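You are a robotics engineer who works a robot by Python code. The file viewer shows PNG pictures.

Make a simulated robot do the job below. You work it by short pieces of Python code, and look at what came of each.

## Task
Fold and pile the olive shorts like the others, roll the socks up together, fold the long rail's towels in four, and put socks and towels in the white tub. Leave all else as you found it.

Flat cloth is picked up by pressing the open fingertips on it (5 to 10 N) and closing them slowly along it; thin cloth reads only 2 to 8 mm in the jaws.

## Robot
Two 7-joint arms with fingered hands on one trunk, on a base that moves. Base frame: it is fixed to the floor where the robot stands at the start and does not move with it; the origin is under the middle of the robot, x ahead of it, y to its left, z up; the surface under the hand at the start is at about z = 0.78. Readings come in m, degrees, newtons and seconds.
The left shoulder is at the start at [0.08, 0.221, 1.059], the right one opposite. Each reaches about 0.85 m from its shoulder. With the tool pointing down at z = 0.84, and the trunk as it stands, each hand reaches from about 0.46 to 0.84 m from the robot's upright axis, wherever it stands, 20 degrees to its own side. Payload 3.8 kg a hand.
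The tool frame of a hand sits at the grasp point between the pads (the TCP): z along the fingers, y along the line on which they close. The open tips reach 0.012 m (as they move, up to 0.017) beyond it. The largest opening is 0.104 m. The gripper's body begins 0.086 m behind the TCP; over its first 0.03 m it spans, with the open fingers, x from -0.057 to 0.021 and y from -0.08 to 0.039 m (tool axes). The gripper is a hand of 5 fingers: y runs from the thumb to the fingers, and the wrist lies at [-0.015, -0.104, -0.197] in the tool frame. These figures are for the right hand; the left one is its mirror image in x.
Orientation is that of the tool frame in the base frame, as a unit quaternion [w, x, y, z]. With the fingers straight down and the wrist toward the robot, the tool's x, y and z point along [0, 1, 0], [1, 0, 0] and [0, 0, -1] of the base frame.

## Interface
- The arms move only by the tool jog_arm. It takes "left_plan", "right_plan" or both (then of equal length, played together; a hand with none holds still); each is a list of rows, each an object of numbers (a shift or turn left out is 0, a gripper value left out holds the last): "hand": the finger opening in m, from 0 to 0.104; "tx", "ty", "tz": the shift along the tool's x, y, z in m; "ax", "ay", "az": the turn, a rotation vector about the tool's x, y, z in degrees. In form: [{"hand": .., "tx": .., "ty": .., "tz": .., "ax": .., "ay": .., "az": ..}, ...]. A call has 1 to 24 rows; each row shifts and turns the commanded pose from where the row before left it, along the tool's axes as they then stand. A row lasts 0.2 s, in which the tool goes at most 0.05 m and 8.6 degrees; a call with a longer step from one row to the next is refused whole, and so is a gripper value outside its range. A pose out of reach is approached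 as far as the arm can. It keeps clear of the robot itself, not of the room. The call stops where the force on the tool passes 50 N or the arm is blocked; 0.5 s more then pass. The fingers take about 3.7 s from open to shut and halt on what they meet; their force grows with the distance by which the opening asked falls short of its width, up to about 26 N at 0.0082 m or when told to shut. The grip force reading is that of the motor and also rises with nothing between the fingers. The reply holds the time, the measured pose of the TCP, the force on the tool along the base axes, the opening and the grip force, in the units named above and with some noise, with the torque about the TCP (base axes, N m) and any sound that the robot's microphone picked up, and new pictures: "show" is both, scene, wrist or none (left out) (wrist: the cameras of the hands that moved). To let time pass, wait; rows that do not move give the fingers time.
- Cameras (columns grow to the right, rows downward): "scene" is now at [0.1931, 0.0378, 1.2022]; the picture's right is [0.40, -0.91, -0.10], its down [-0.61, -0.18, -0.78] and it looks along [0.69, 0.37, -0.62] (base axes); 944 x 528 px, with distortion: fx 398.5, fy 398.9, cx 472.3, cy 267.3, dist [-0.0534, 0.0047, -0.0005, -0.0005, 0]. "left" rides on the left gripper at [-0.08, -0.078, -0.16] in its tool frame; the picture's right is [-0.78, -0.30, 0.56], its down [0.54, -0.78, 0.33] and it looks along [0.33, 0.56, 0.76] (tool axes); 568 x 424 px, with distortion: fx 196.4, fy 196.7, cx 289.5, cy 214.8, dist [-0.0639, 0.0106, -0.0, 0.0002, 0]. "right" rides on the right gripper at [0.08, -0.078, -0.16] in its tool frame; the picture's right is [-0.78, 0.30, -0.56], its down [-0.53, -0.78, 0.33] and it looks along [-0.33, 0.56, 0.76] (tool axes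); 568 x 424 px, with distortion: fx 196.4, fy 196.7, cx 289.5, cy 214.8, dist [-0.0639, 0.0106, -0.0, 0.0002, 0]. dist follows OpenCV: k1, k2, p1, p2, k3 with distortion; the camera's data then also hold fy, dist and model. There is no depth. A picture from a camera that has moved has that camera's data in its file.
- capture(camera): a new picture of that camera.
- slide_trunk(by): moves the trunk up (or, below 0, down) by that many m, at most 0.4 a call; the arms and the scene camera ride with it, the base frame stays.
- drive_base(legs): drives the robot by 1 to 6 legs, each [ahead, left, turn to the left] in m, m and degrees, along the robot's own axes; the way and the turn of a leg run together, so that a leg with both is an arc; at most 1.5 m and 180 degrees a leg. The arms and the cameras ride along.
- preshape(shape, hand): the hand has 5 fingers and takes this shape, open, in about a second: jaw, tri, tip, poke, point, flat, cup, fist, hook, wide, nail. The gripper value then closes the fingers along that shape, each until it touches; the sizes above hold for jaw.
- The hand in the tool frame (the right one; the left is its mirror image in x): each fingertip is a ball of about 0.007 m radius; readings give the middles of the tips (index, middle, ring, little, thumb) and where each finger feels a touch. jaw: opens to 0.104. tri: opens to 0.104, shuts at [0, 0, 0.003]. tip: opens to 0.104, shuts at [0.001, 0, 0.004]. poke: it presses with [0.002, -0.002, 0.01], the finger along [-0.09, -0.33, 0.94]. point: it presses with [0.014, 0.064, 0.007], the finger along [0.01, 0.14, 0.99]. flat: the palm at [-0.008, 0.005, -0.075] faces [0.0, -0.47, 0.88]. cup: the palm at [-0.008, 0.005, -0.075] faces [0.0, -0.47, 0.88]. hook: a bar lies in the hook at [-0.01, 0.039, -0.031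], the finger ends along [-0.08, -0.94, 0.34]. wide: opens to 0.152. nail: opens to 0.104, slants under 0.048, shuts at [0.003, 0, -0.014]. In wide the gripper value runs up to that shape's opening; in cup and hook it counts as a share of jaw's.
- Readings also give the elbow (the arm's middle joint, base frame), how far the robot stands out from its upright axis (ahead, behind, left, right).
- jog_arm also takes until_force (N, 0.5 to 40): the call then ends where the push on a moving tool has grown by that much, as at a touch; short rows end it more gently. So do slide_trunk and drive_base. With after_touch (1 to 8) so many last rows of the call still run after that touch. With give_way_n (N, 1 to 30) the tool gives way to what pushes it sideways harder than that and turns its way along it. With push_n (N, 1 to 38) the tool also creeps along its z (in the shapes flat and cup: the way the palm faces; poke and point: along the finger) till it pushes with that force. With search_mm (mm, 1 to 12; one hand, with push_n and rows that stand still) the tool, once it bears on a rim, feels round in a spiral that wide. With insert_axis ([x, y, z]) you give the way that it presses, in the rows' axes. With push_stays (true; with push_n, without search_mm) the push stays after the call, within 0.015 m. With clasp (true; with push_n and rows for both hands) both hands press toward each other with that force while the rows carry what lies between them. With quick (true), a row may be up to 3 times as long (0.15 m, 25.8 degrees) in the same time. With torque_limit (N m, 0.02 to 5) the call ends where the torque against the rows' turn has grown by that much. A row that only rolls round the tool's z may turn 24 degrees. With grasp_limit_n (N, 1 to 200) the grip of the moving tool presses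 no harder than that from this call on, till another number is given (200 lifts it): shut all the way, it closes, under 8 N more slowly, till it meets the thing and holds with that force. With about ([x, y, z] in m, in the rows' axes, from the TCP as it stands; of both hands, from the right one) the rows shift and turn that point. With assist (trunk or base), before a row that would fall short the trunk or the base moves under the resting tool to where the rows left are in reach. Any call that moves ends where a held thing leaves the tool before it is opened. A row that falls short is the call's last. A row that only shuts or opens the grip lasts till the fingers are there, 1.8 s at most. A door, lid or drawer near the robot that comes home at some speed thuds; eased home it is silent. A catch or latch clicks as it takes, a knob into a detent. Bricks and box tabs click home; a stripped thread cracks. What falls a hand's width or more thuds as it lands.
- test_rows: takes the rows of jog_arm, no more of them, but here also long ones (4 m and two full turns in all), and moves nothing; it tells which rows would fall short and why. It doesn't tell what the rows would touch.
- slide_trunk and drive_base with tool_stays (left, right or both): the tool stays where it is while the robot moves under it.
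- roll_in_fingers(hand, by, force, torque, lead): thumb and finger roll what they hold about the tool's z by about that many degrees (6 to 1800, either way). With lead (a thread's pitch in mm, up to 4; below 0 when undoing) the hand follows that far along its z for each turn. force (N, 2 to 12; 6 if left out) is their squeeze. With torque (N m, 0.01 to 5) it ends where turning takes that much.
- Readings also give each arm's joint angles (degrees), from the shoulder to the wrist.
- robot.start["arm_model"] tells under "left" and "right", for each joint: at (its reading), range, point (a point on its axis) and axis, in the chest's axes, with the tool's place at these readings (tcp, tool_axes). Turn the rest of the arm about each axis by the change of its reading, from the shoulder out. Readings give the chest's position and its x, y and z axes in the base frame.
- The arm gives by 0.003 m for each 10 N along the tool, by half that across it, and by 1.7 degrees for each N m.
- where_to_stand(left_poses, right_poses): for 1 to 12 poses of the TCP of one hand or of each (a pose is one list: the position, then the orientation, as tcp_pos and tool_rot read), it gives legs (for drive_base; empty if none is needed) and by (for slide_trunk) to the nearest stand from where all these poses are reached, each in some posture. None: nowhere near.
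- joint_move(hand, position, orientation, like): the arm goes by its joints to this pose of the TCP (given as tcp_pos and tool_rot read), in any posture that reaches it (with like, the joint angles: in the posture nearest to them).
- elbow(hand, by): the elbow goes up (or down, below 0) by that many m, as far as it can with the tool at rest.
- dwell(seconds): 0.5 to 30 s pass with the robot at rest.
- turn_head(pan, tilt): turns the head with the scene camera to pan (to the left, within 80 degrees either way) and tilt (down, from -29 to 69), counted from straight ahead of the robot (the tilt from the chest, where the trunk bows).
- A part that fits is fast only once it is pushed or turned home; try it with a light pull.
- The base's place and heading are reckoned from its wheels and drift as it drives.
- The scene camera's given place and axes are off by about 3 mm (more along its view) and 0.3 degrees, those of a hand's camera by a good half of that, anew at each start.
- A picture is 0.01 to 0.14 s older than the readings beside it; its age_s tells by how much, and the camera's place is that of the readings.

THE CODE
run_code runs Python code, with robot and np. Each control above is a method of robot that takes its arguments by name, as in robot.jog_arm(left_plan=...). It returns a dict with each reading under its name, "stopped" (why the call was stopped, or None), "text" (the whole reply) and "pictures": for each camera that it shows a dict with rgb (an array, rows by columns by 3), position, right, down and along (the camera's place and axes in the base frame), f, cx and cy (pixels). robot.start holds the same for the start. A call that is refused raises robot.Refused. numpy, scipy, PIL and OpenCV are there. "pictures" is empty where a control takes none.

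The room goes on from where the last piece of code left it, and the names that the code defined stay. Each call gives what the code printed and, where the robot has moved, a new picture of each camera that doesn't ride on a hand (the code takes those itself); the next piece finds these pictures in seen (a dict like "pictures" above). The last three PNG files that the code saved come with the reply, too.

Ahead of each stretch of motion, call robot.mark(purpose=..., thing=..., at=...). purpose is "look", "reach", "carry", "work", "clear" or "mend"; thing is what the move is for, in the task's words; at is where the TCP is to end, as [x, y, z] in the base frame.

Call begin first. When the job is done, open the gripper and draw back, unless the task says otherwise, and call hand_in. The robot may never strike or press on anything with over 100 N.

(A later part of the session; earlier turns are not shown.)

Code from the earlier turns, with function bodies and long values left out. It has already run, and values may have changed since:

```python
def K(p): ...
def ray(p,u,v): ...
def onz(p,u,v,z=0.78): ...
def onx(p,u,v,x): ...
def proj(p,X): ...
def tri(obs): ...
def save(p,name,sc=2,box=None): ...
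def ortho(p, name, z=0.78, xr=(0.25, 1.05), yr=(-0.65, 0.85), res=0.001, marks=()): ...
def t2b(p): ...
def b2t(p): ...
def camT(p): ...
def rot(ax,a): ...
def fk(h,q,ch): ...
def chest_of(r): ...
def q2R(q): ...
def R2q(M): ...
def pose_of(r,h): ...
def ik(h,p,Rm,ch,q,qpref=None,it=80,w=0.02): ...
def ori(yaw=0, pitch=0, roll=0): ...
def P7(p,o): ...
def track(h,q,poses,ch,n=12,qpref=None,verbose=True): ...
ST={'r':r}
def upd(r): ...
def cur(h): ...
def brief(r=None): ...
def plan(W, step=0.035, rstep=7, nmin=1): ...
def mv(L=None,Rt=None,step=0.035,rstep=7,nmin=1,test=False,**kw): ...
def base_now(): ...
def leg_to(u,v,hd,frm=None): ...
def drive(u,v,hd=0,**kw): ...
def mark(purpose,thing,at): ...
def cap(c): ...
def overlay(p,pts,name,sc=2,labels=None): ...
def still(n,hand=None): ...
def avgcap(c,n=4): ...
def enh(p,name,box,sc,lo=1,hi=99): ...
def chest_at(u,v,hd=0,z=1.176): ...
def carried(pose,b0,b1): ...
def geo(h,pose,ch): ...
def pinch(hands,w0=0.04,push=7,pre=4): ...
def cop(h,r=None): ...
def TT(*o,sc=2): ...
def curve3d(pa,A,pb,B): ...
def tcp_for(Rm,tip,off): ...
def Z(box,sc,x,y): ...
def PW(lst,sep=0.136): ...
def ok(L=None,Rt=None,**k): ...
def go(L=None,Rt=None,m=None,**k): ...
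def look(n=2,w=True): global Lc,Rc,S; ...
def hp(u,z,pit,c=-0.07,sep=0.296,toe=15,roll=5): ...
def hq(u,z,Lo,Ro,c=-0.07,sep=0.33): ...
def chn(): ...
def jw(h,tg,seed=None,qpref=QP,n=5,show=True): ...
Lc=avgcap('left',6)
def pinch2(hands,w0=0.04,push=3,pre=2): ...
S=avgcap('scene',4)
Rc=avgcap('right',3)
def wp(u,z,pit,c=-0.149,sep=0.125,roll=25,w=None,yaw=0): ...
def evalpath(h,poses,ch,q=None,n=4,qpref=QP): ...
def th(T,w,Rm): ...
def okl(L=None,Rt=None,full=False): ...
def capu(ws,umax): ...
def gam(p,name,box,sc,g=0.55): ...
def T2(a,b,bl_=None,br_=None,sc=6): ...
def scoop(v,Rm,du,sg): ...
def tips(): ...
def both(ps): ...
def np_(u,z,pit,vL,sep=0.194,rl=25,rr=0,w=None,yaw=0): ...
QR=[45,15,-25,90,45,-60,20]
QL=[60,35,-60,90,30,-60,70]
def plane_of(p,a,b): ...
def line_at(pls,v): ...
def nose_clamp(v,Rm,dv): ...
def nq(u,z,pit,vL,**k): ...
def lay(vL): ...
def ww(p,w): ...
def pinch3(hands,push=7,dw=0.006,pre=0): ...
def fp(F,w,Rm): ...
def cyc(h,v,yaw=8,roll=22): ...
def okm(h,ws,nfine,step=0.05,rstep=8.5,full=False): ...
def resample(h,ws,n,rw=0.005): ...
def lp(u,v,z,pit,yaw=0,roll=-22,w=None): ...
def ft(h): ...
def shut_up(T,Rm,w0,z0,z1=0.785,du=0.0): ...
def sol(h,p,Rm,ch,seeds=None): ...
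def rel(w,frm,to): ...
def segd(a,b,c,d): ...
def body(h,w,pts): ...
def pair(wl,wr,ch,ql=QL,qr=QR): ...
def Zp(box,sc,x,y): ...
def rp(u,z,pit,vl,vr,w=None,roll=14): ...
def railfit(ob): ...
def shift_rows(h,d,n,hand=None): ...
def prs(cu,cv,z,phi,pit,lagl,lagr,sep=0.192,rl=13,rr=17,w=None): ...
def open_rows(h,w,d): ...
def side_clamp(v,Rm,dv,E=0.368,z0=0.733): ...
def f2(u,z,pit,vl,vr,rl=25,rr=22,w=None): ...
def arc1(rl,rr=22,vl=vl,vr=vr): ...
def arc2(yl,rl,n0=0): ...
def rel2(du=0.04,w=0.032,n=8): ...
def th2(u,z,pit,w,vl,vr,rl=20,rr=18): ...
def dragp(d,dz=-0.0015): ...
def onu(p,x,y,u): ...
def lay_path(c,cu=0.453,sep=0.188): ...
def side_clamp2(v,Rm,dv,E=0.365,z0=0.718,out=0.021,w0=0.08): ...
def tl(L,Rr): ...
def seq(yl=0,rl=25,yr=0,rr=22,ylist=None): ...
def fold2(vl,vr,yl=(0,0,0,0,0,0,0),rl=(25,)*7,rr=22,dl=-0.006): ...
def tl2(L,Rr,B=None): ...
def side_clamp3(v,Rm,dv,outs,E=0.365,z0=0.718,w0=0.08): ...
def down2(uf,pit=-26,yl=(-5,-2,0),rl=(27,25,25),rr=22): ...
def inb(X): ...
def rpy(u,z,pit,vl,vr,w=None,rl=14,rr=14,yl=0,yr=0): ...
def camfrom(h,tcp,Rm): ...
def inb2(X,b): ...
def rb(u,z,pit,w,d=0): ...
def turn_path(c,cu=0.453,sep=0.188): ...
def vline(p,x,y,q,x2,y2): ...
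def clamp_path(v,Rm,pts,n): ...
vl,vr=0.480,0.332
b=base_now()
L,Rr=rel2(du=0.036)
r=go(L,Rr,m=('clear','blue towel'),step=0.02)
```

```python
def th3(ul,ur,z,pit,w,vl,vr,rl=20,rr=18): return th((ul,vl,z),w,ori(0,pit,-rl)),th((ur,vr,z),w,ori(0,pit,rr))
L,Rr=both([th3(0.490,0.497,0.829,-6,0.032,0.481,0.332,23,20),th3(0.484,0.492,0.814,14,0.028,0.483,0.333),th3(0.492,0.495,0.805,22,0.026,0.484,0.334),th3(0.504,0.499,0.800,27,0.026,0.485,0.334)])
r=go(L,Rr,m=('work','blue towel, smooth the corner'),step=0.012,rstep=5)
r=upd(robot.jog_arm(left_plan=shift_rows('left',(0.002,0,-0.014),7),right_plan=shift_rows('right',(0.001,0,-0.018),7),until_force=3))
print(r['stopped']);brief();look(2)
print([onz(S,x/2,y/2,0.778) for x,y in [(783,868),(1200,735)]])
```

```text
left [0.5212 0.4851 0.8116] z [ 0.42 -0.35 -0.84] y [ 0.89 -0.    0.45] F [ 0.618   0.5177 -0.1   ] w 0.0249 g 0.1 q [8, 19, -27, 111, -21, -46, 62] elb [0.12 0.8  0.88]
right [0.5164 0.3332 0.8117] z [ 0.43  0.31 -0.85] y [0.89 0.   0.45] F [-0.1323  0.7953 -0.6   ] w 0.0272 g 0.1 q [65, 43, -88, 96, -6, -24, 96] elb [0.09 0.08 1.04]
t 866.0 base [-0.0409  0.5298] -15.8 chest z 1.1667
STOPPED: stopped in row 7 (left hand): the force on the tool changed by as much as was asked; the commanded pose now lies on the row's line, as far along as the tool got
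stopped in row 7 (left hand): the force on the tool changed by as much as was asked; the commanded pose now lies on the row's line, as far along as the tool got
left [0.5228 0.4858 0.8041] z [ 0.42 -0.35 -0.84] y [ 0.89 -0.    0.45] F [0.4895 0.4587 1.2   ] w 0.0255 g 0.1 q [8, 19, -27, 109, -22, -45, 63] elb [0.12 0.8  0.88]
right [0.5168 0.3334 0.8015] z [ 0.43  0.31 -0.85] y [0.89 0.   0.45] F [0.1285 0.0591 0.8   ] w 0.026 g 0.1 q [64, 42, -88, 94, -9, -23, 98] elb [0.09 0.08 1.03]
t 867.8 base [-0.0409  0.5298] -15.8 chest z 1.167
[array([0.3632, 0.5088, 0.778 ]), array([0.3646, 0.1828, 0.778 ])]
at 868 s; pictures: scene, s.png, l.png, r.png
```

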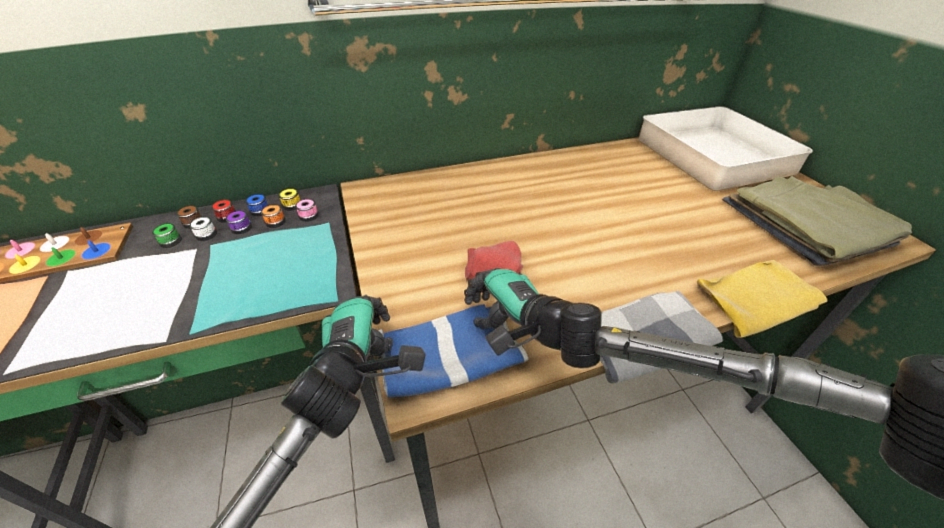

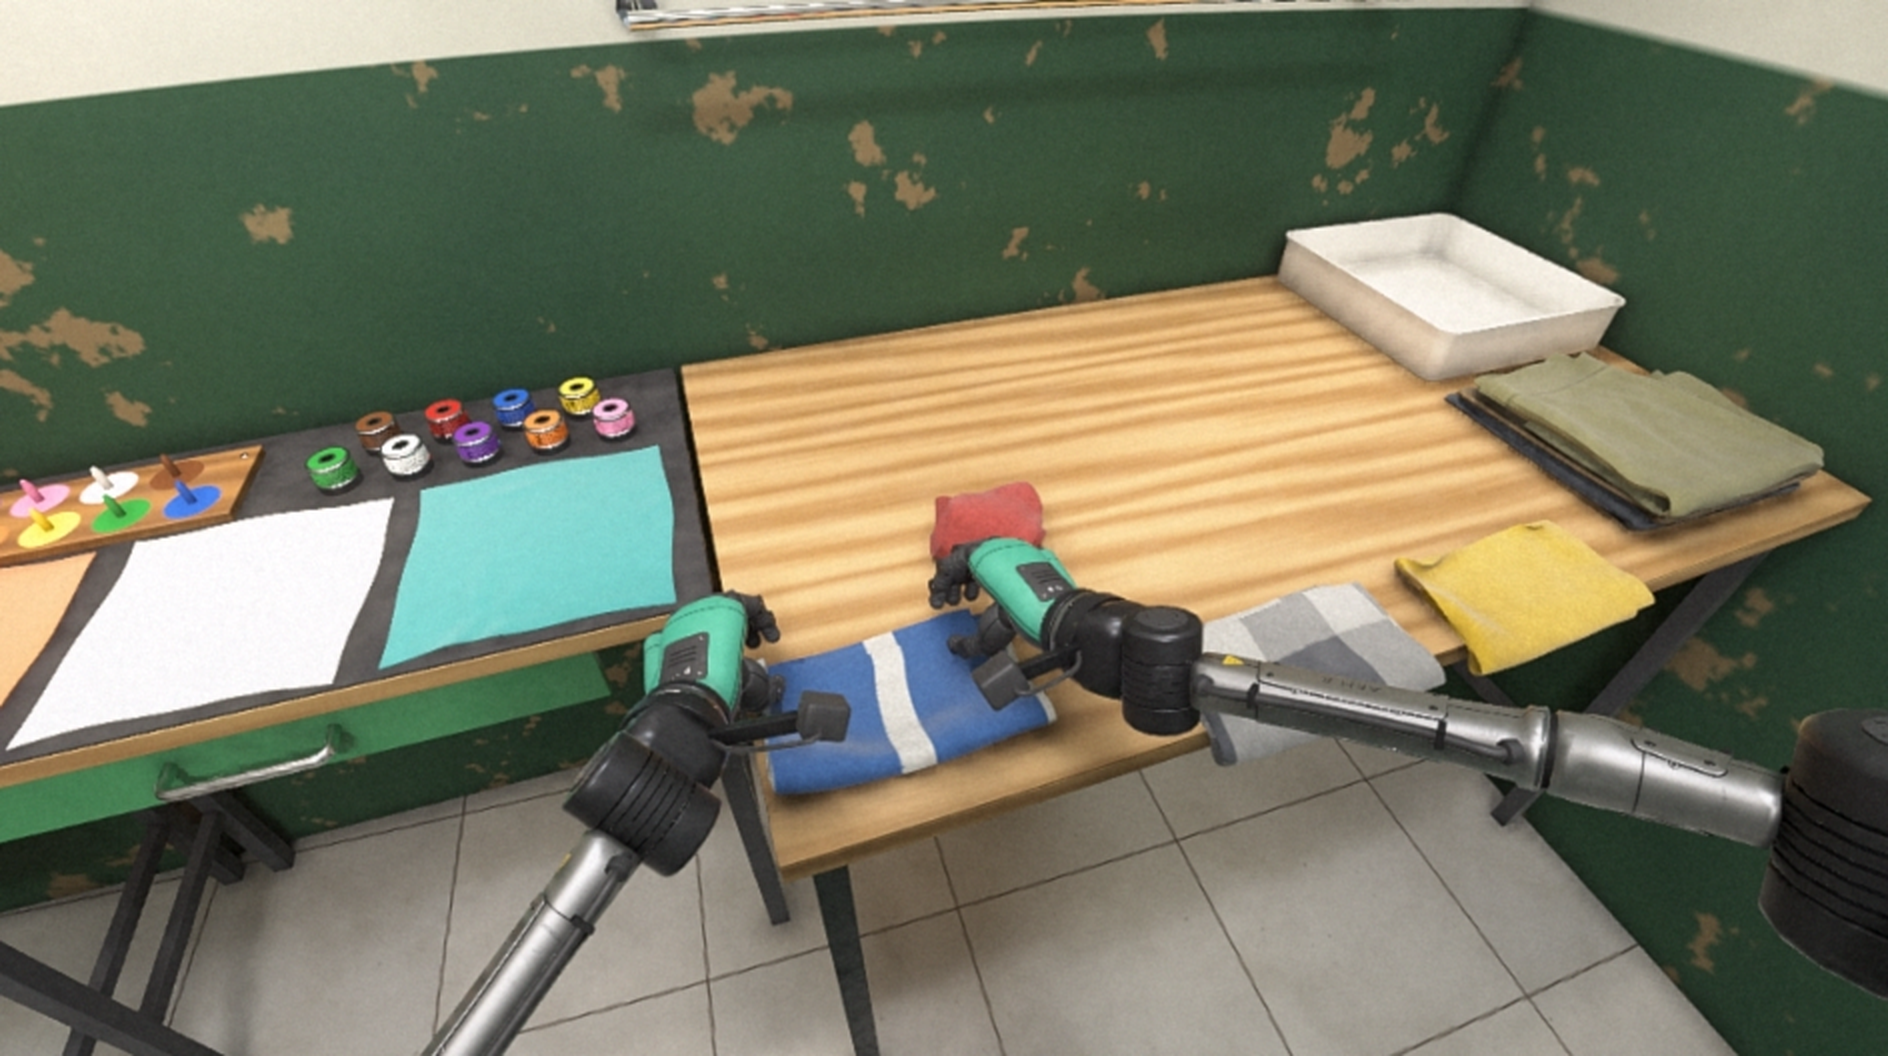

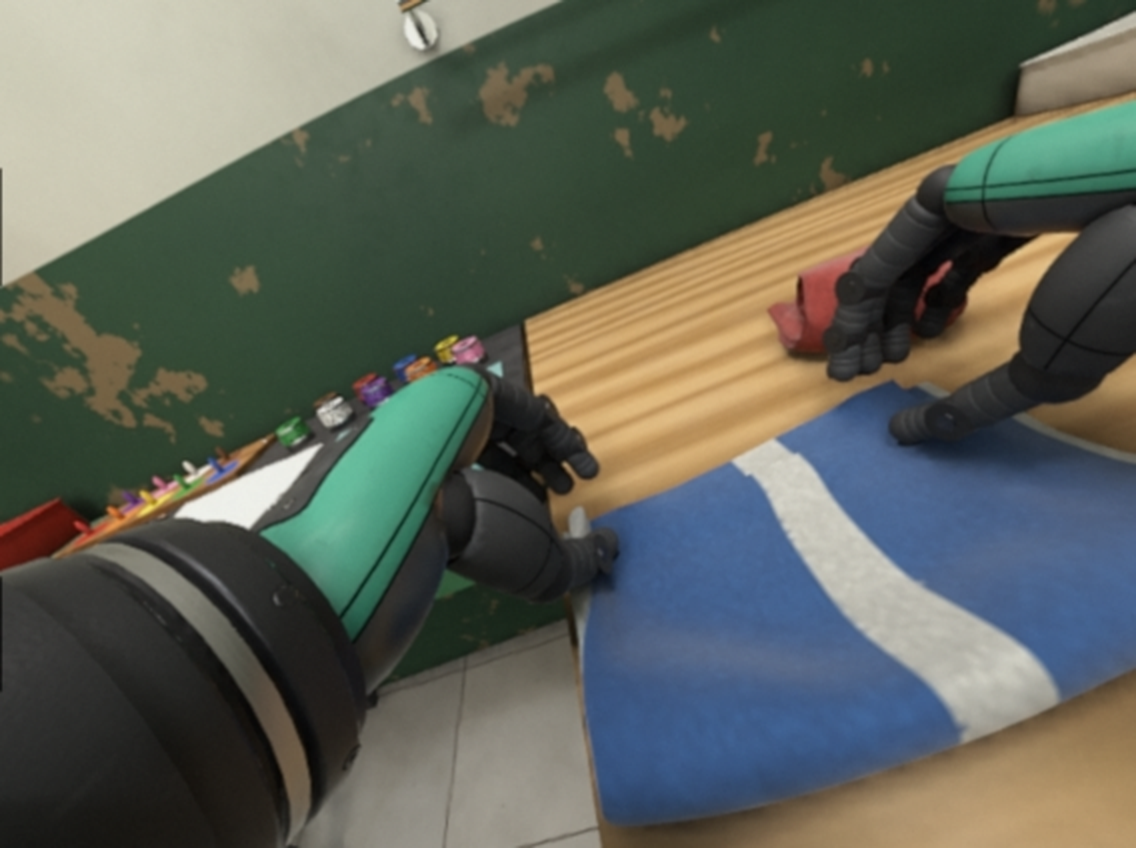

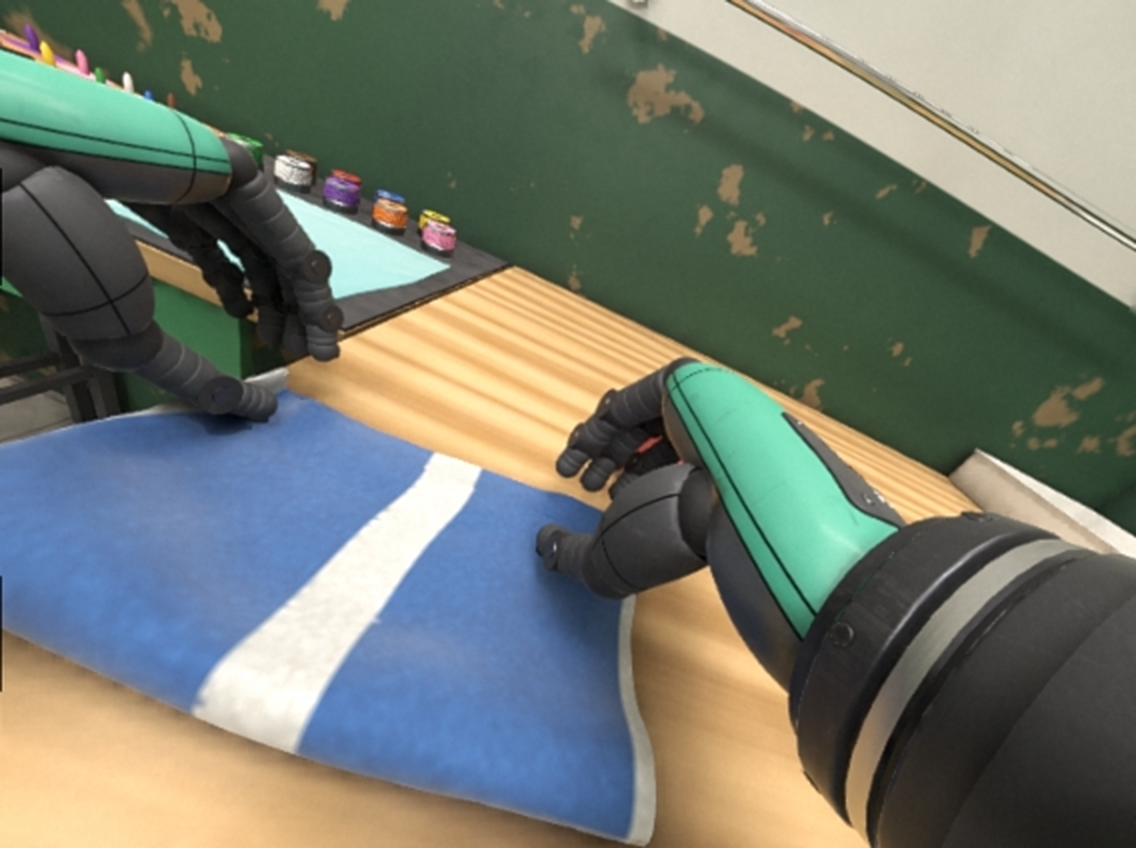

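```python
mark('carry','blue towel',(0.447,0.486,0.803))
r=upd(robot.jog_arm(left_plan=shift_rows('left',(-0.001,0,-0.0012),1),right_plan=shift_rows('right',(-0.001,0,-0.0012),1)))
b=base_now()
r=drive(b[0]-0.072,b[1],b[2]);print(r['stopped']);brief();look(3)
```

```text
None
left [0.4483 0.4864 0.8038] z [ 0.42 -0.35 -0.84] y [0.89 0.   0.45] F [0.1247 0.9135 2.7   ] w 0.0258 g 0.0 q [8, 19, -27, 110, -22, -45, 63] elb [0.04 0.8  0.88]
right [0.4432 0.3337 0.8016] z [ 0.43  0.31 -0.85] y [0.89 0.   0.45] F [-1.0626 -0.5666  3.8   ] w 0.0263 g 0.1 q [64, 43, -88, 94, -9, -23, 98] elb [0.01 0.08 1.03]
t 869.9 base [-0.1086  0.5288] -15.6 chest z 1.167
at 870 s; pictures: scene, s.png, l.png, r.png
```

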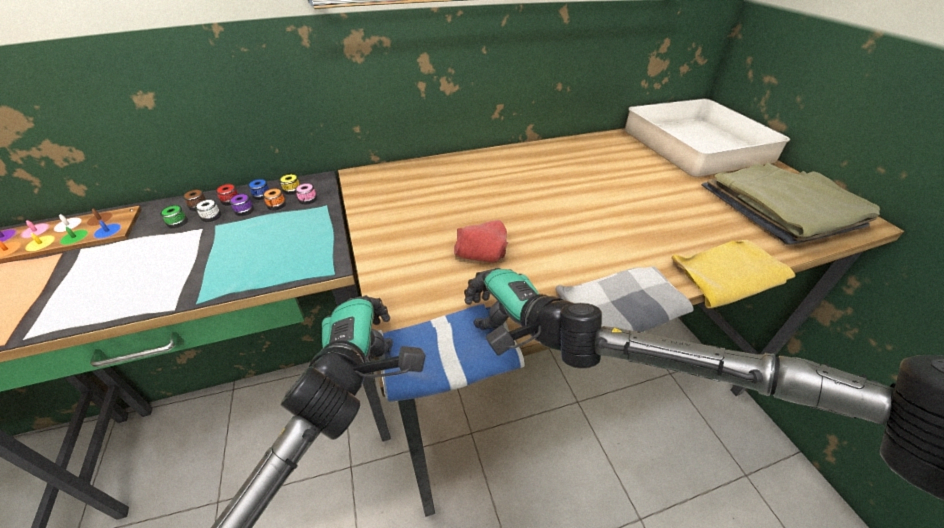

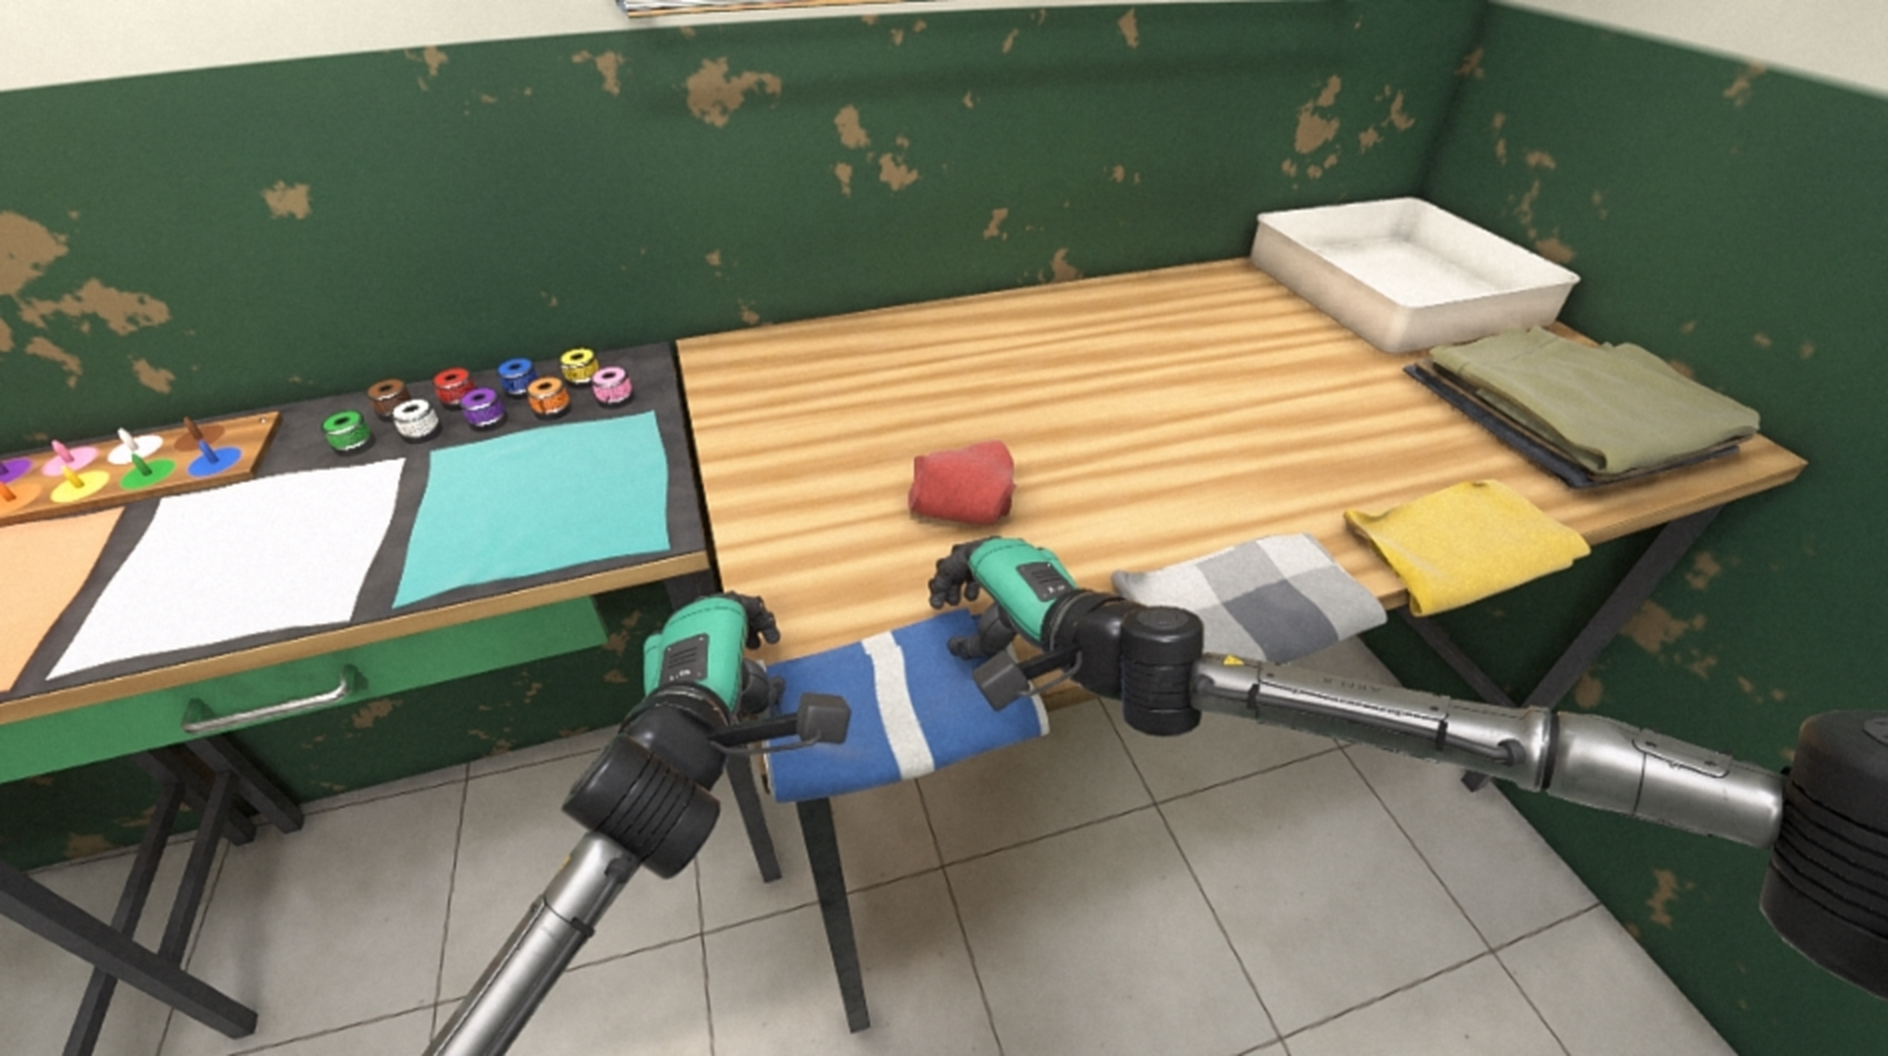

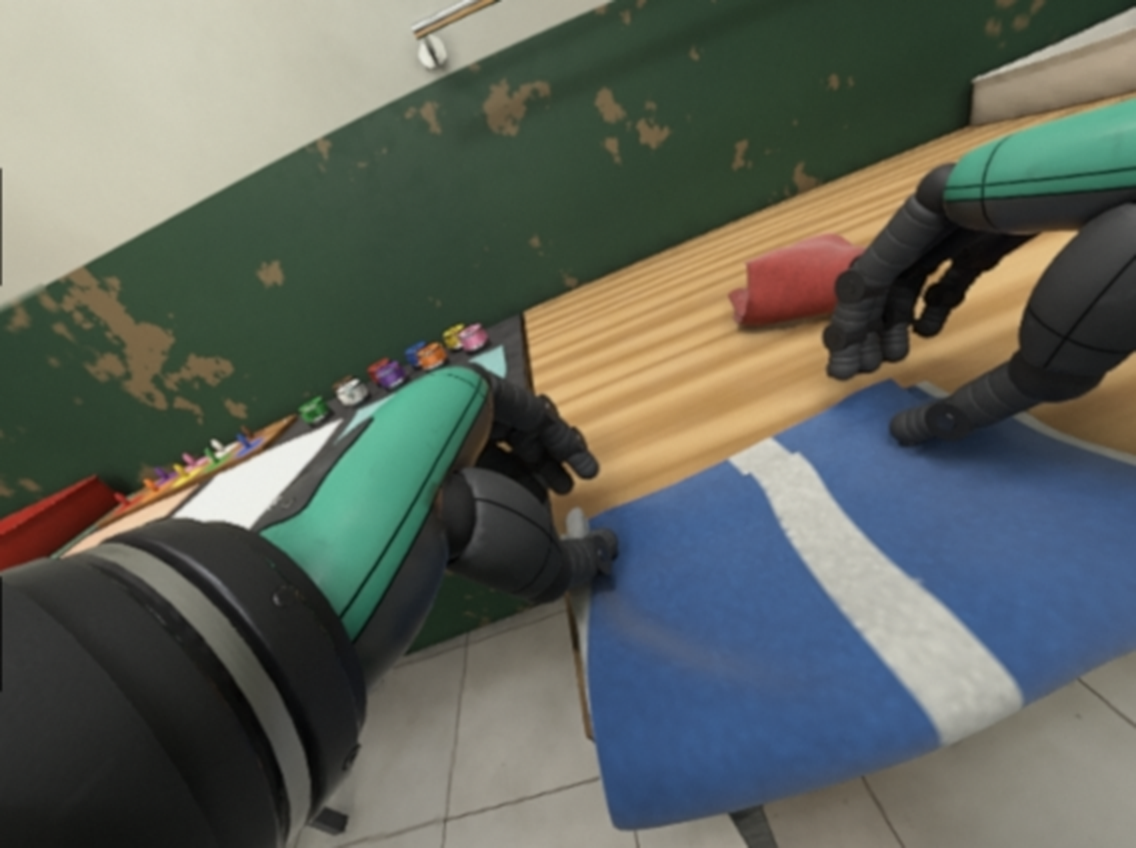

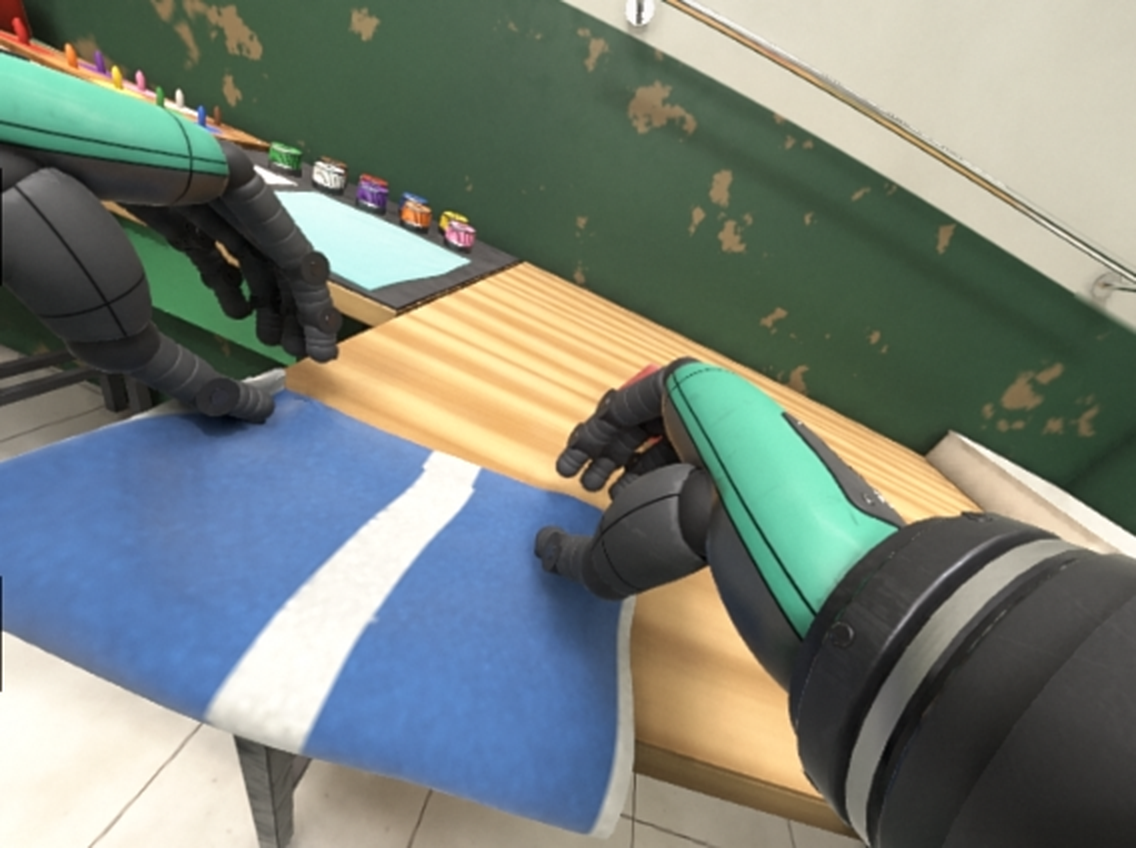

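```python
look(4)
brief()
```

```text
left [0.4483 0.4864 0.8038] z [ 0.42 -0.35 -0.84] y [0.89 0.   0.45] F [0.1247 0.9135 2.7   ] w 0.0258 g 0.0 q [8, 19, -27, 110, -22, -45, 63] elb [0.04 0.8  0.88]
right [0.4432 0.3337 0.8016] z [ 0.43  0.31 -0.85] y [0.89 0.   0.45] F [-1.0626 -0.5666  3.8   ] w 0.0263 g 0.1 q [64, 43, -88, 94, -9, -23, 98] elb [0.01 0.08 1.03]
t 869.9 base [-0.1086  0.5288] -15.6 chest z 1.167
at 870 s; pictures: s.png, l.png, r.png
```

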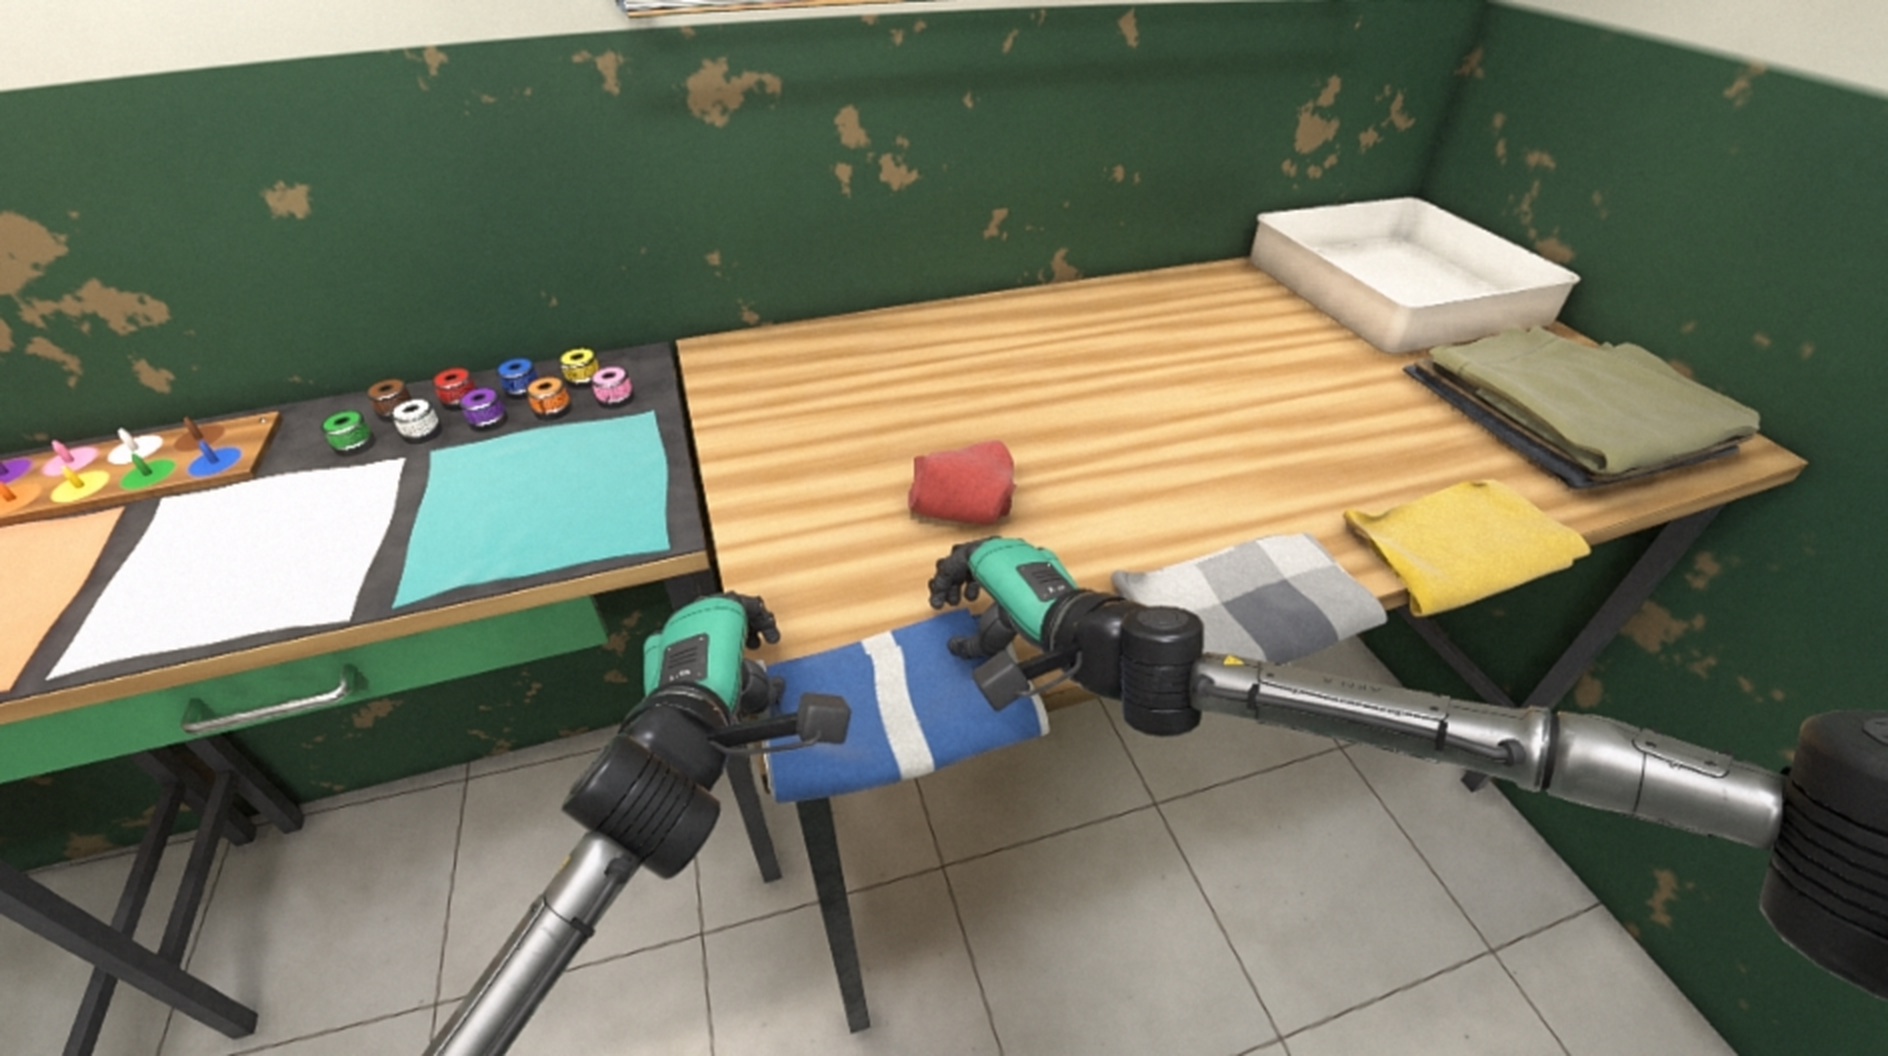

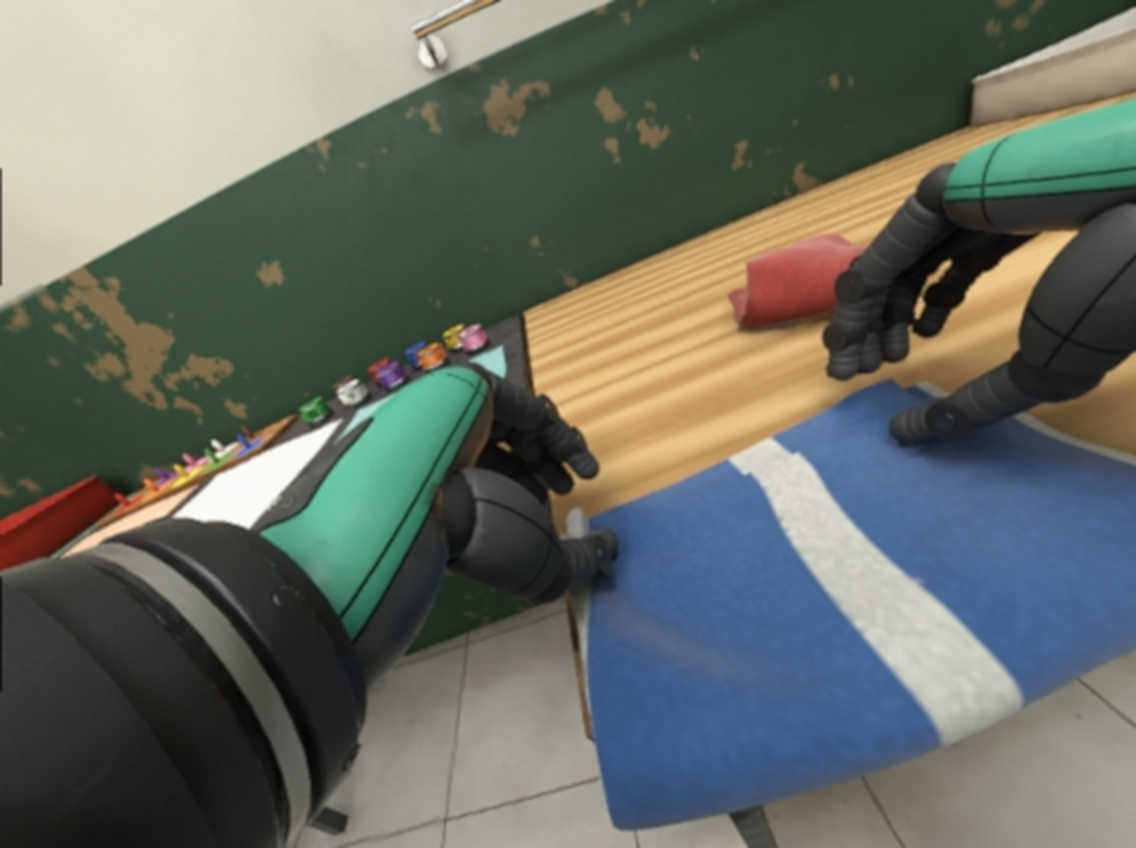

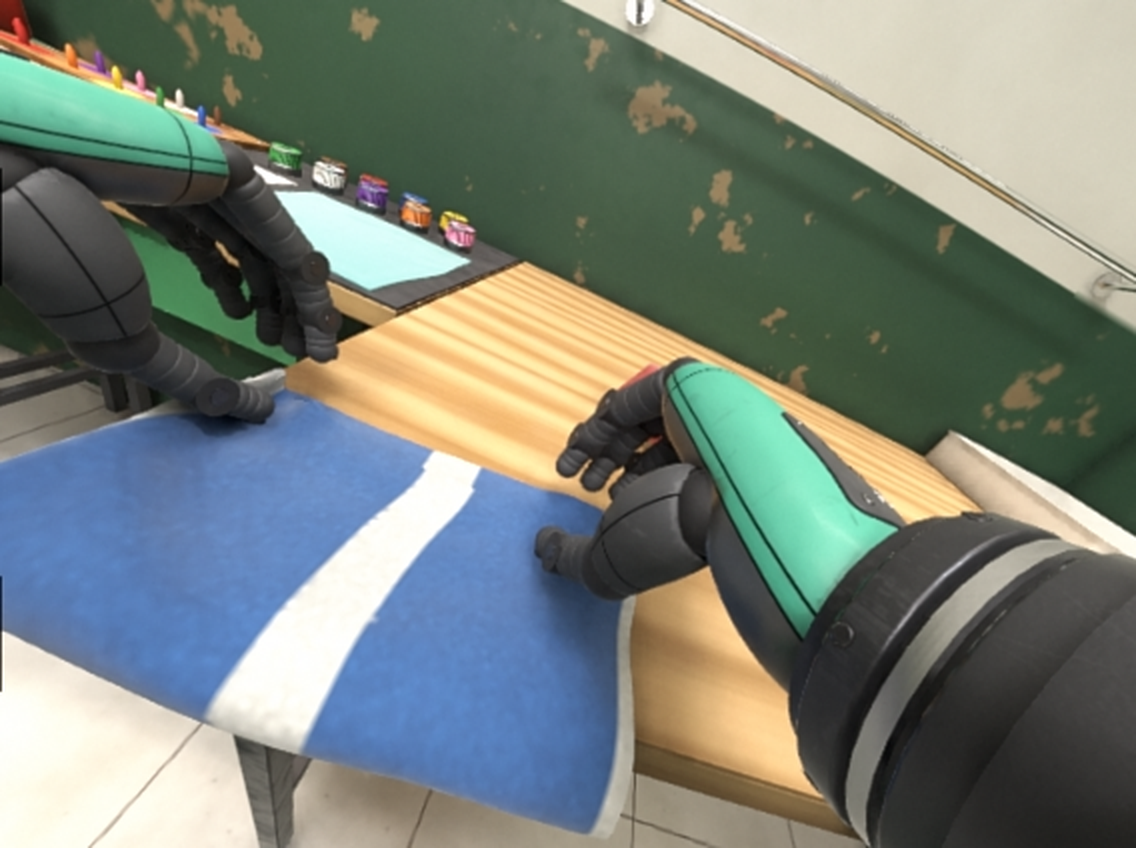

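```python
TT((S,1048,735),(Rc,612,837))
TT((S,903,778),(Lc,945,745),(Rc,207,720))
TT((S,933,772),(Lc,1022,705),(Rc,303,752))
TT((S,778,800),(Lc,615,828))
for px in [(1258,213),(1415,197),(1580,277),(1408,308)]:
    print(onz(S,px[0]/2,px[1]/2,0.857))
print(onz(Rc,640/2,745/2,0.778),onz(Rc,820/2,790/2,0.778),onz(Lc,592/2,738/2,0.778))
print(ft('left'),ft('right'))
```

```text
[0.333  0.2924 0.7741] [[0.6, -0.6], [-2.2, 0.5]]
   [0.3292 0.4121 0.7769] [[0.3, 0.9], [2.5, 1.6], [2.4, -5.1]]
   [0.3312 0.3868 0.7716] [[1.1, -0.1], [1.3, 3.8], [0.7, -4.5]]
   [0.3344 0.5031 0.7902] [[-0.3, -0.2], [0.9, 0.5]]
[ 1.0513 -0.3876  0.857 ]
[ 1.0458 -0.7036  0.857 ]
[ 0.7213 -0.7008  0.857 ]
[ 0.7131 -0.3753  0.857 ]
[0.3598 0.2837 0.778 ] [0.3646 0.2031 0.778 ] [0.3627 0.5094 0.778 ]
[[0.4664 0.4791 0.811 ]
 [0.4697 0.4951 0.8061]
 [0.4715 0.5118 0.8042]
 [0.4703 0.5305 0.81  ]
 [0.4306 0.4854 0.7917]] [[0.4614 0.3401 0.8095]
 [0.4631 0.3246 0.8049]
 [0.4657 0.3083 0.804 ]
 [0.4642 0.2888 0.8104]
 [0.4252 0.3344 0.7891]]
at 870 s; pictures: none, as the robot has not moved
```

```python
def nose_app(vl,vr,RL,RR,E=0.363):
    L=[];Rr=[]
    for u,z,pit,w in [(0.42,0.822,32,0.035),(0.36,0.83,44,0.055),(0.312,0.822,54,0.072),(0.296,0.79,62,0.076),(0.303,0.75,66,0.076)]:
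        f=(pit-27)/(66-27)
        L.append(th((u,0.485+(vl-0.485)*f,z),w,ori(RL[0]*f,pit,-20+(RL[1]+20)*f)))
        Rr.append(th((u,0.334+(vr-0.334)*f,z),w,ori(RR[0]*f,pit,18+(RR[1]-18)*f)))
    return L,Rr
vl,vr=0.474,0.333
L,Rr=nose_app(vl,vr,(-6,-28),(0,22))
print(tl2(L,Rr))
ch=chn() if callable(chn) else None
print(QL,QR)
ql=ST['r']['left_joints'] if 'left_joints' in ST['r'] else None
print([k for k in ST['r'].keys()])
for a,b in zip(L,Rr):
    q1,q2,e,cl,p1,p2=pair(a,b,ch)
    print(np.round(q1),np.round(q2),round(e,4),round(cl,3),p1[3],p2[3])
```

```text
every row is in reach
[60, 35, -60, 90, 30, -60, 70] [45, 15, -25, 90, 45, -60, 20]
['stopped', 'text', 't', 'left_tcp_pos', 'left_tool_rot', 'left_force', 'left_wrist_torque', 'left_grip_width', 'left_grasp_force', 'left_shape', 'left_fingertips', 'left_joint angles', 'left_elbow', 'right_tcp_pos', 'right_tool_rot', 'right_force', 'right_wrist_torque', 'right_grip_width', 'right_grasp_force', 'right_shape', 'right_fingertips', 'right_joint angles', 'right_elbow', 'trunk travel left (down, up)', 'robot x, y, heading', 'stands out', 'chest position', 'chest axes', 'head pan, tilt', 'stops so far', 'pictures']
[ 36.  47. -64. 116. -25. -59. 101.] [ 19.  21. -26. 101.  28. -31.  12.] 0.0 0.061 [0.1617 0.8839 0.9749] [-0.0657  0.1926  0.8959]
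[ 30.  49. -69. 123. -49. -62. 111.] [  5.  27. -23. 112.  30. -15.   8.] 0.0 0.075 [0.1389 0.9009 0.9711] [-0.1385  0.1828  0.8949]
[ 27.  50. -77. 123. -69. -66. 119.] [ -5.  33. -23. 116.  31.   4.   5.] 0.0 0.087 [0.1256 0.9059 0.9663] [-0.1877  0.1645  0.9119]
[ 26.  47. -83. 114. -85. -70. 129.] [ -5.  37. -30. 108.  30.  23.   4.] 0.0 0.097 [0.1209 0.896  0.955 ] [-0.1911  0.1512  0.9207]
[ 27.  43. -86. 101. -93. -73. 137.] [  1.  36. -38.  95.  29.  36.   5.] 0.0 0.102 [0.1223 0.8772 0.9419] [-0.1668  0.1526  0.9142]
at 870 s; pictures: scene
```

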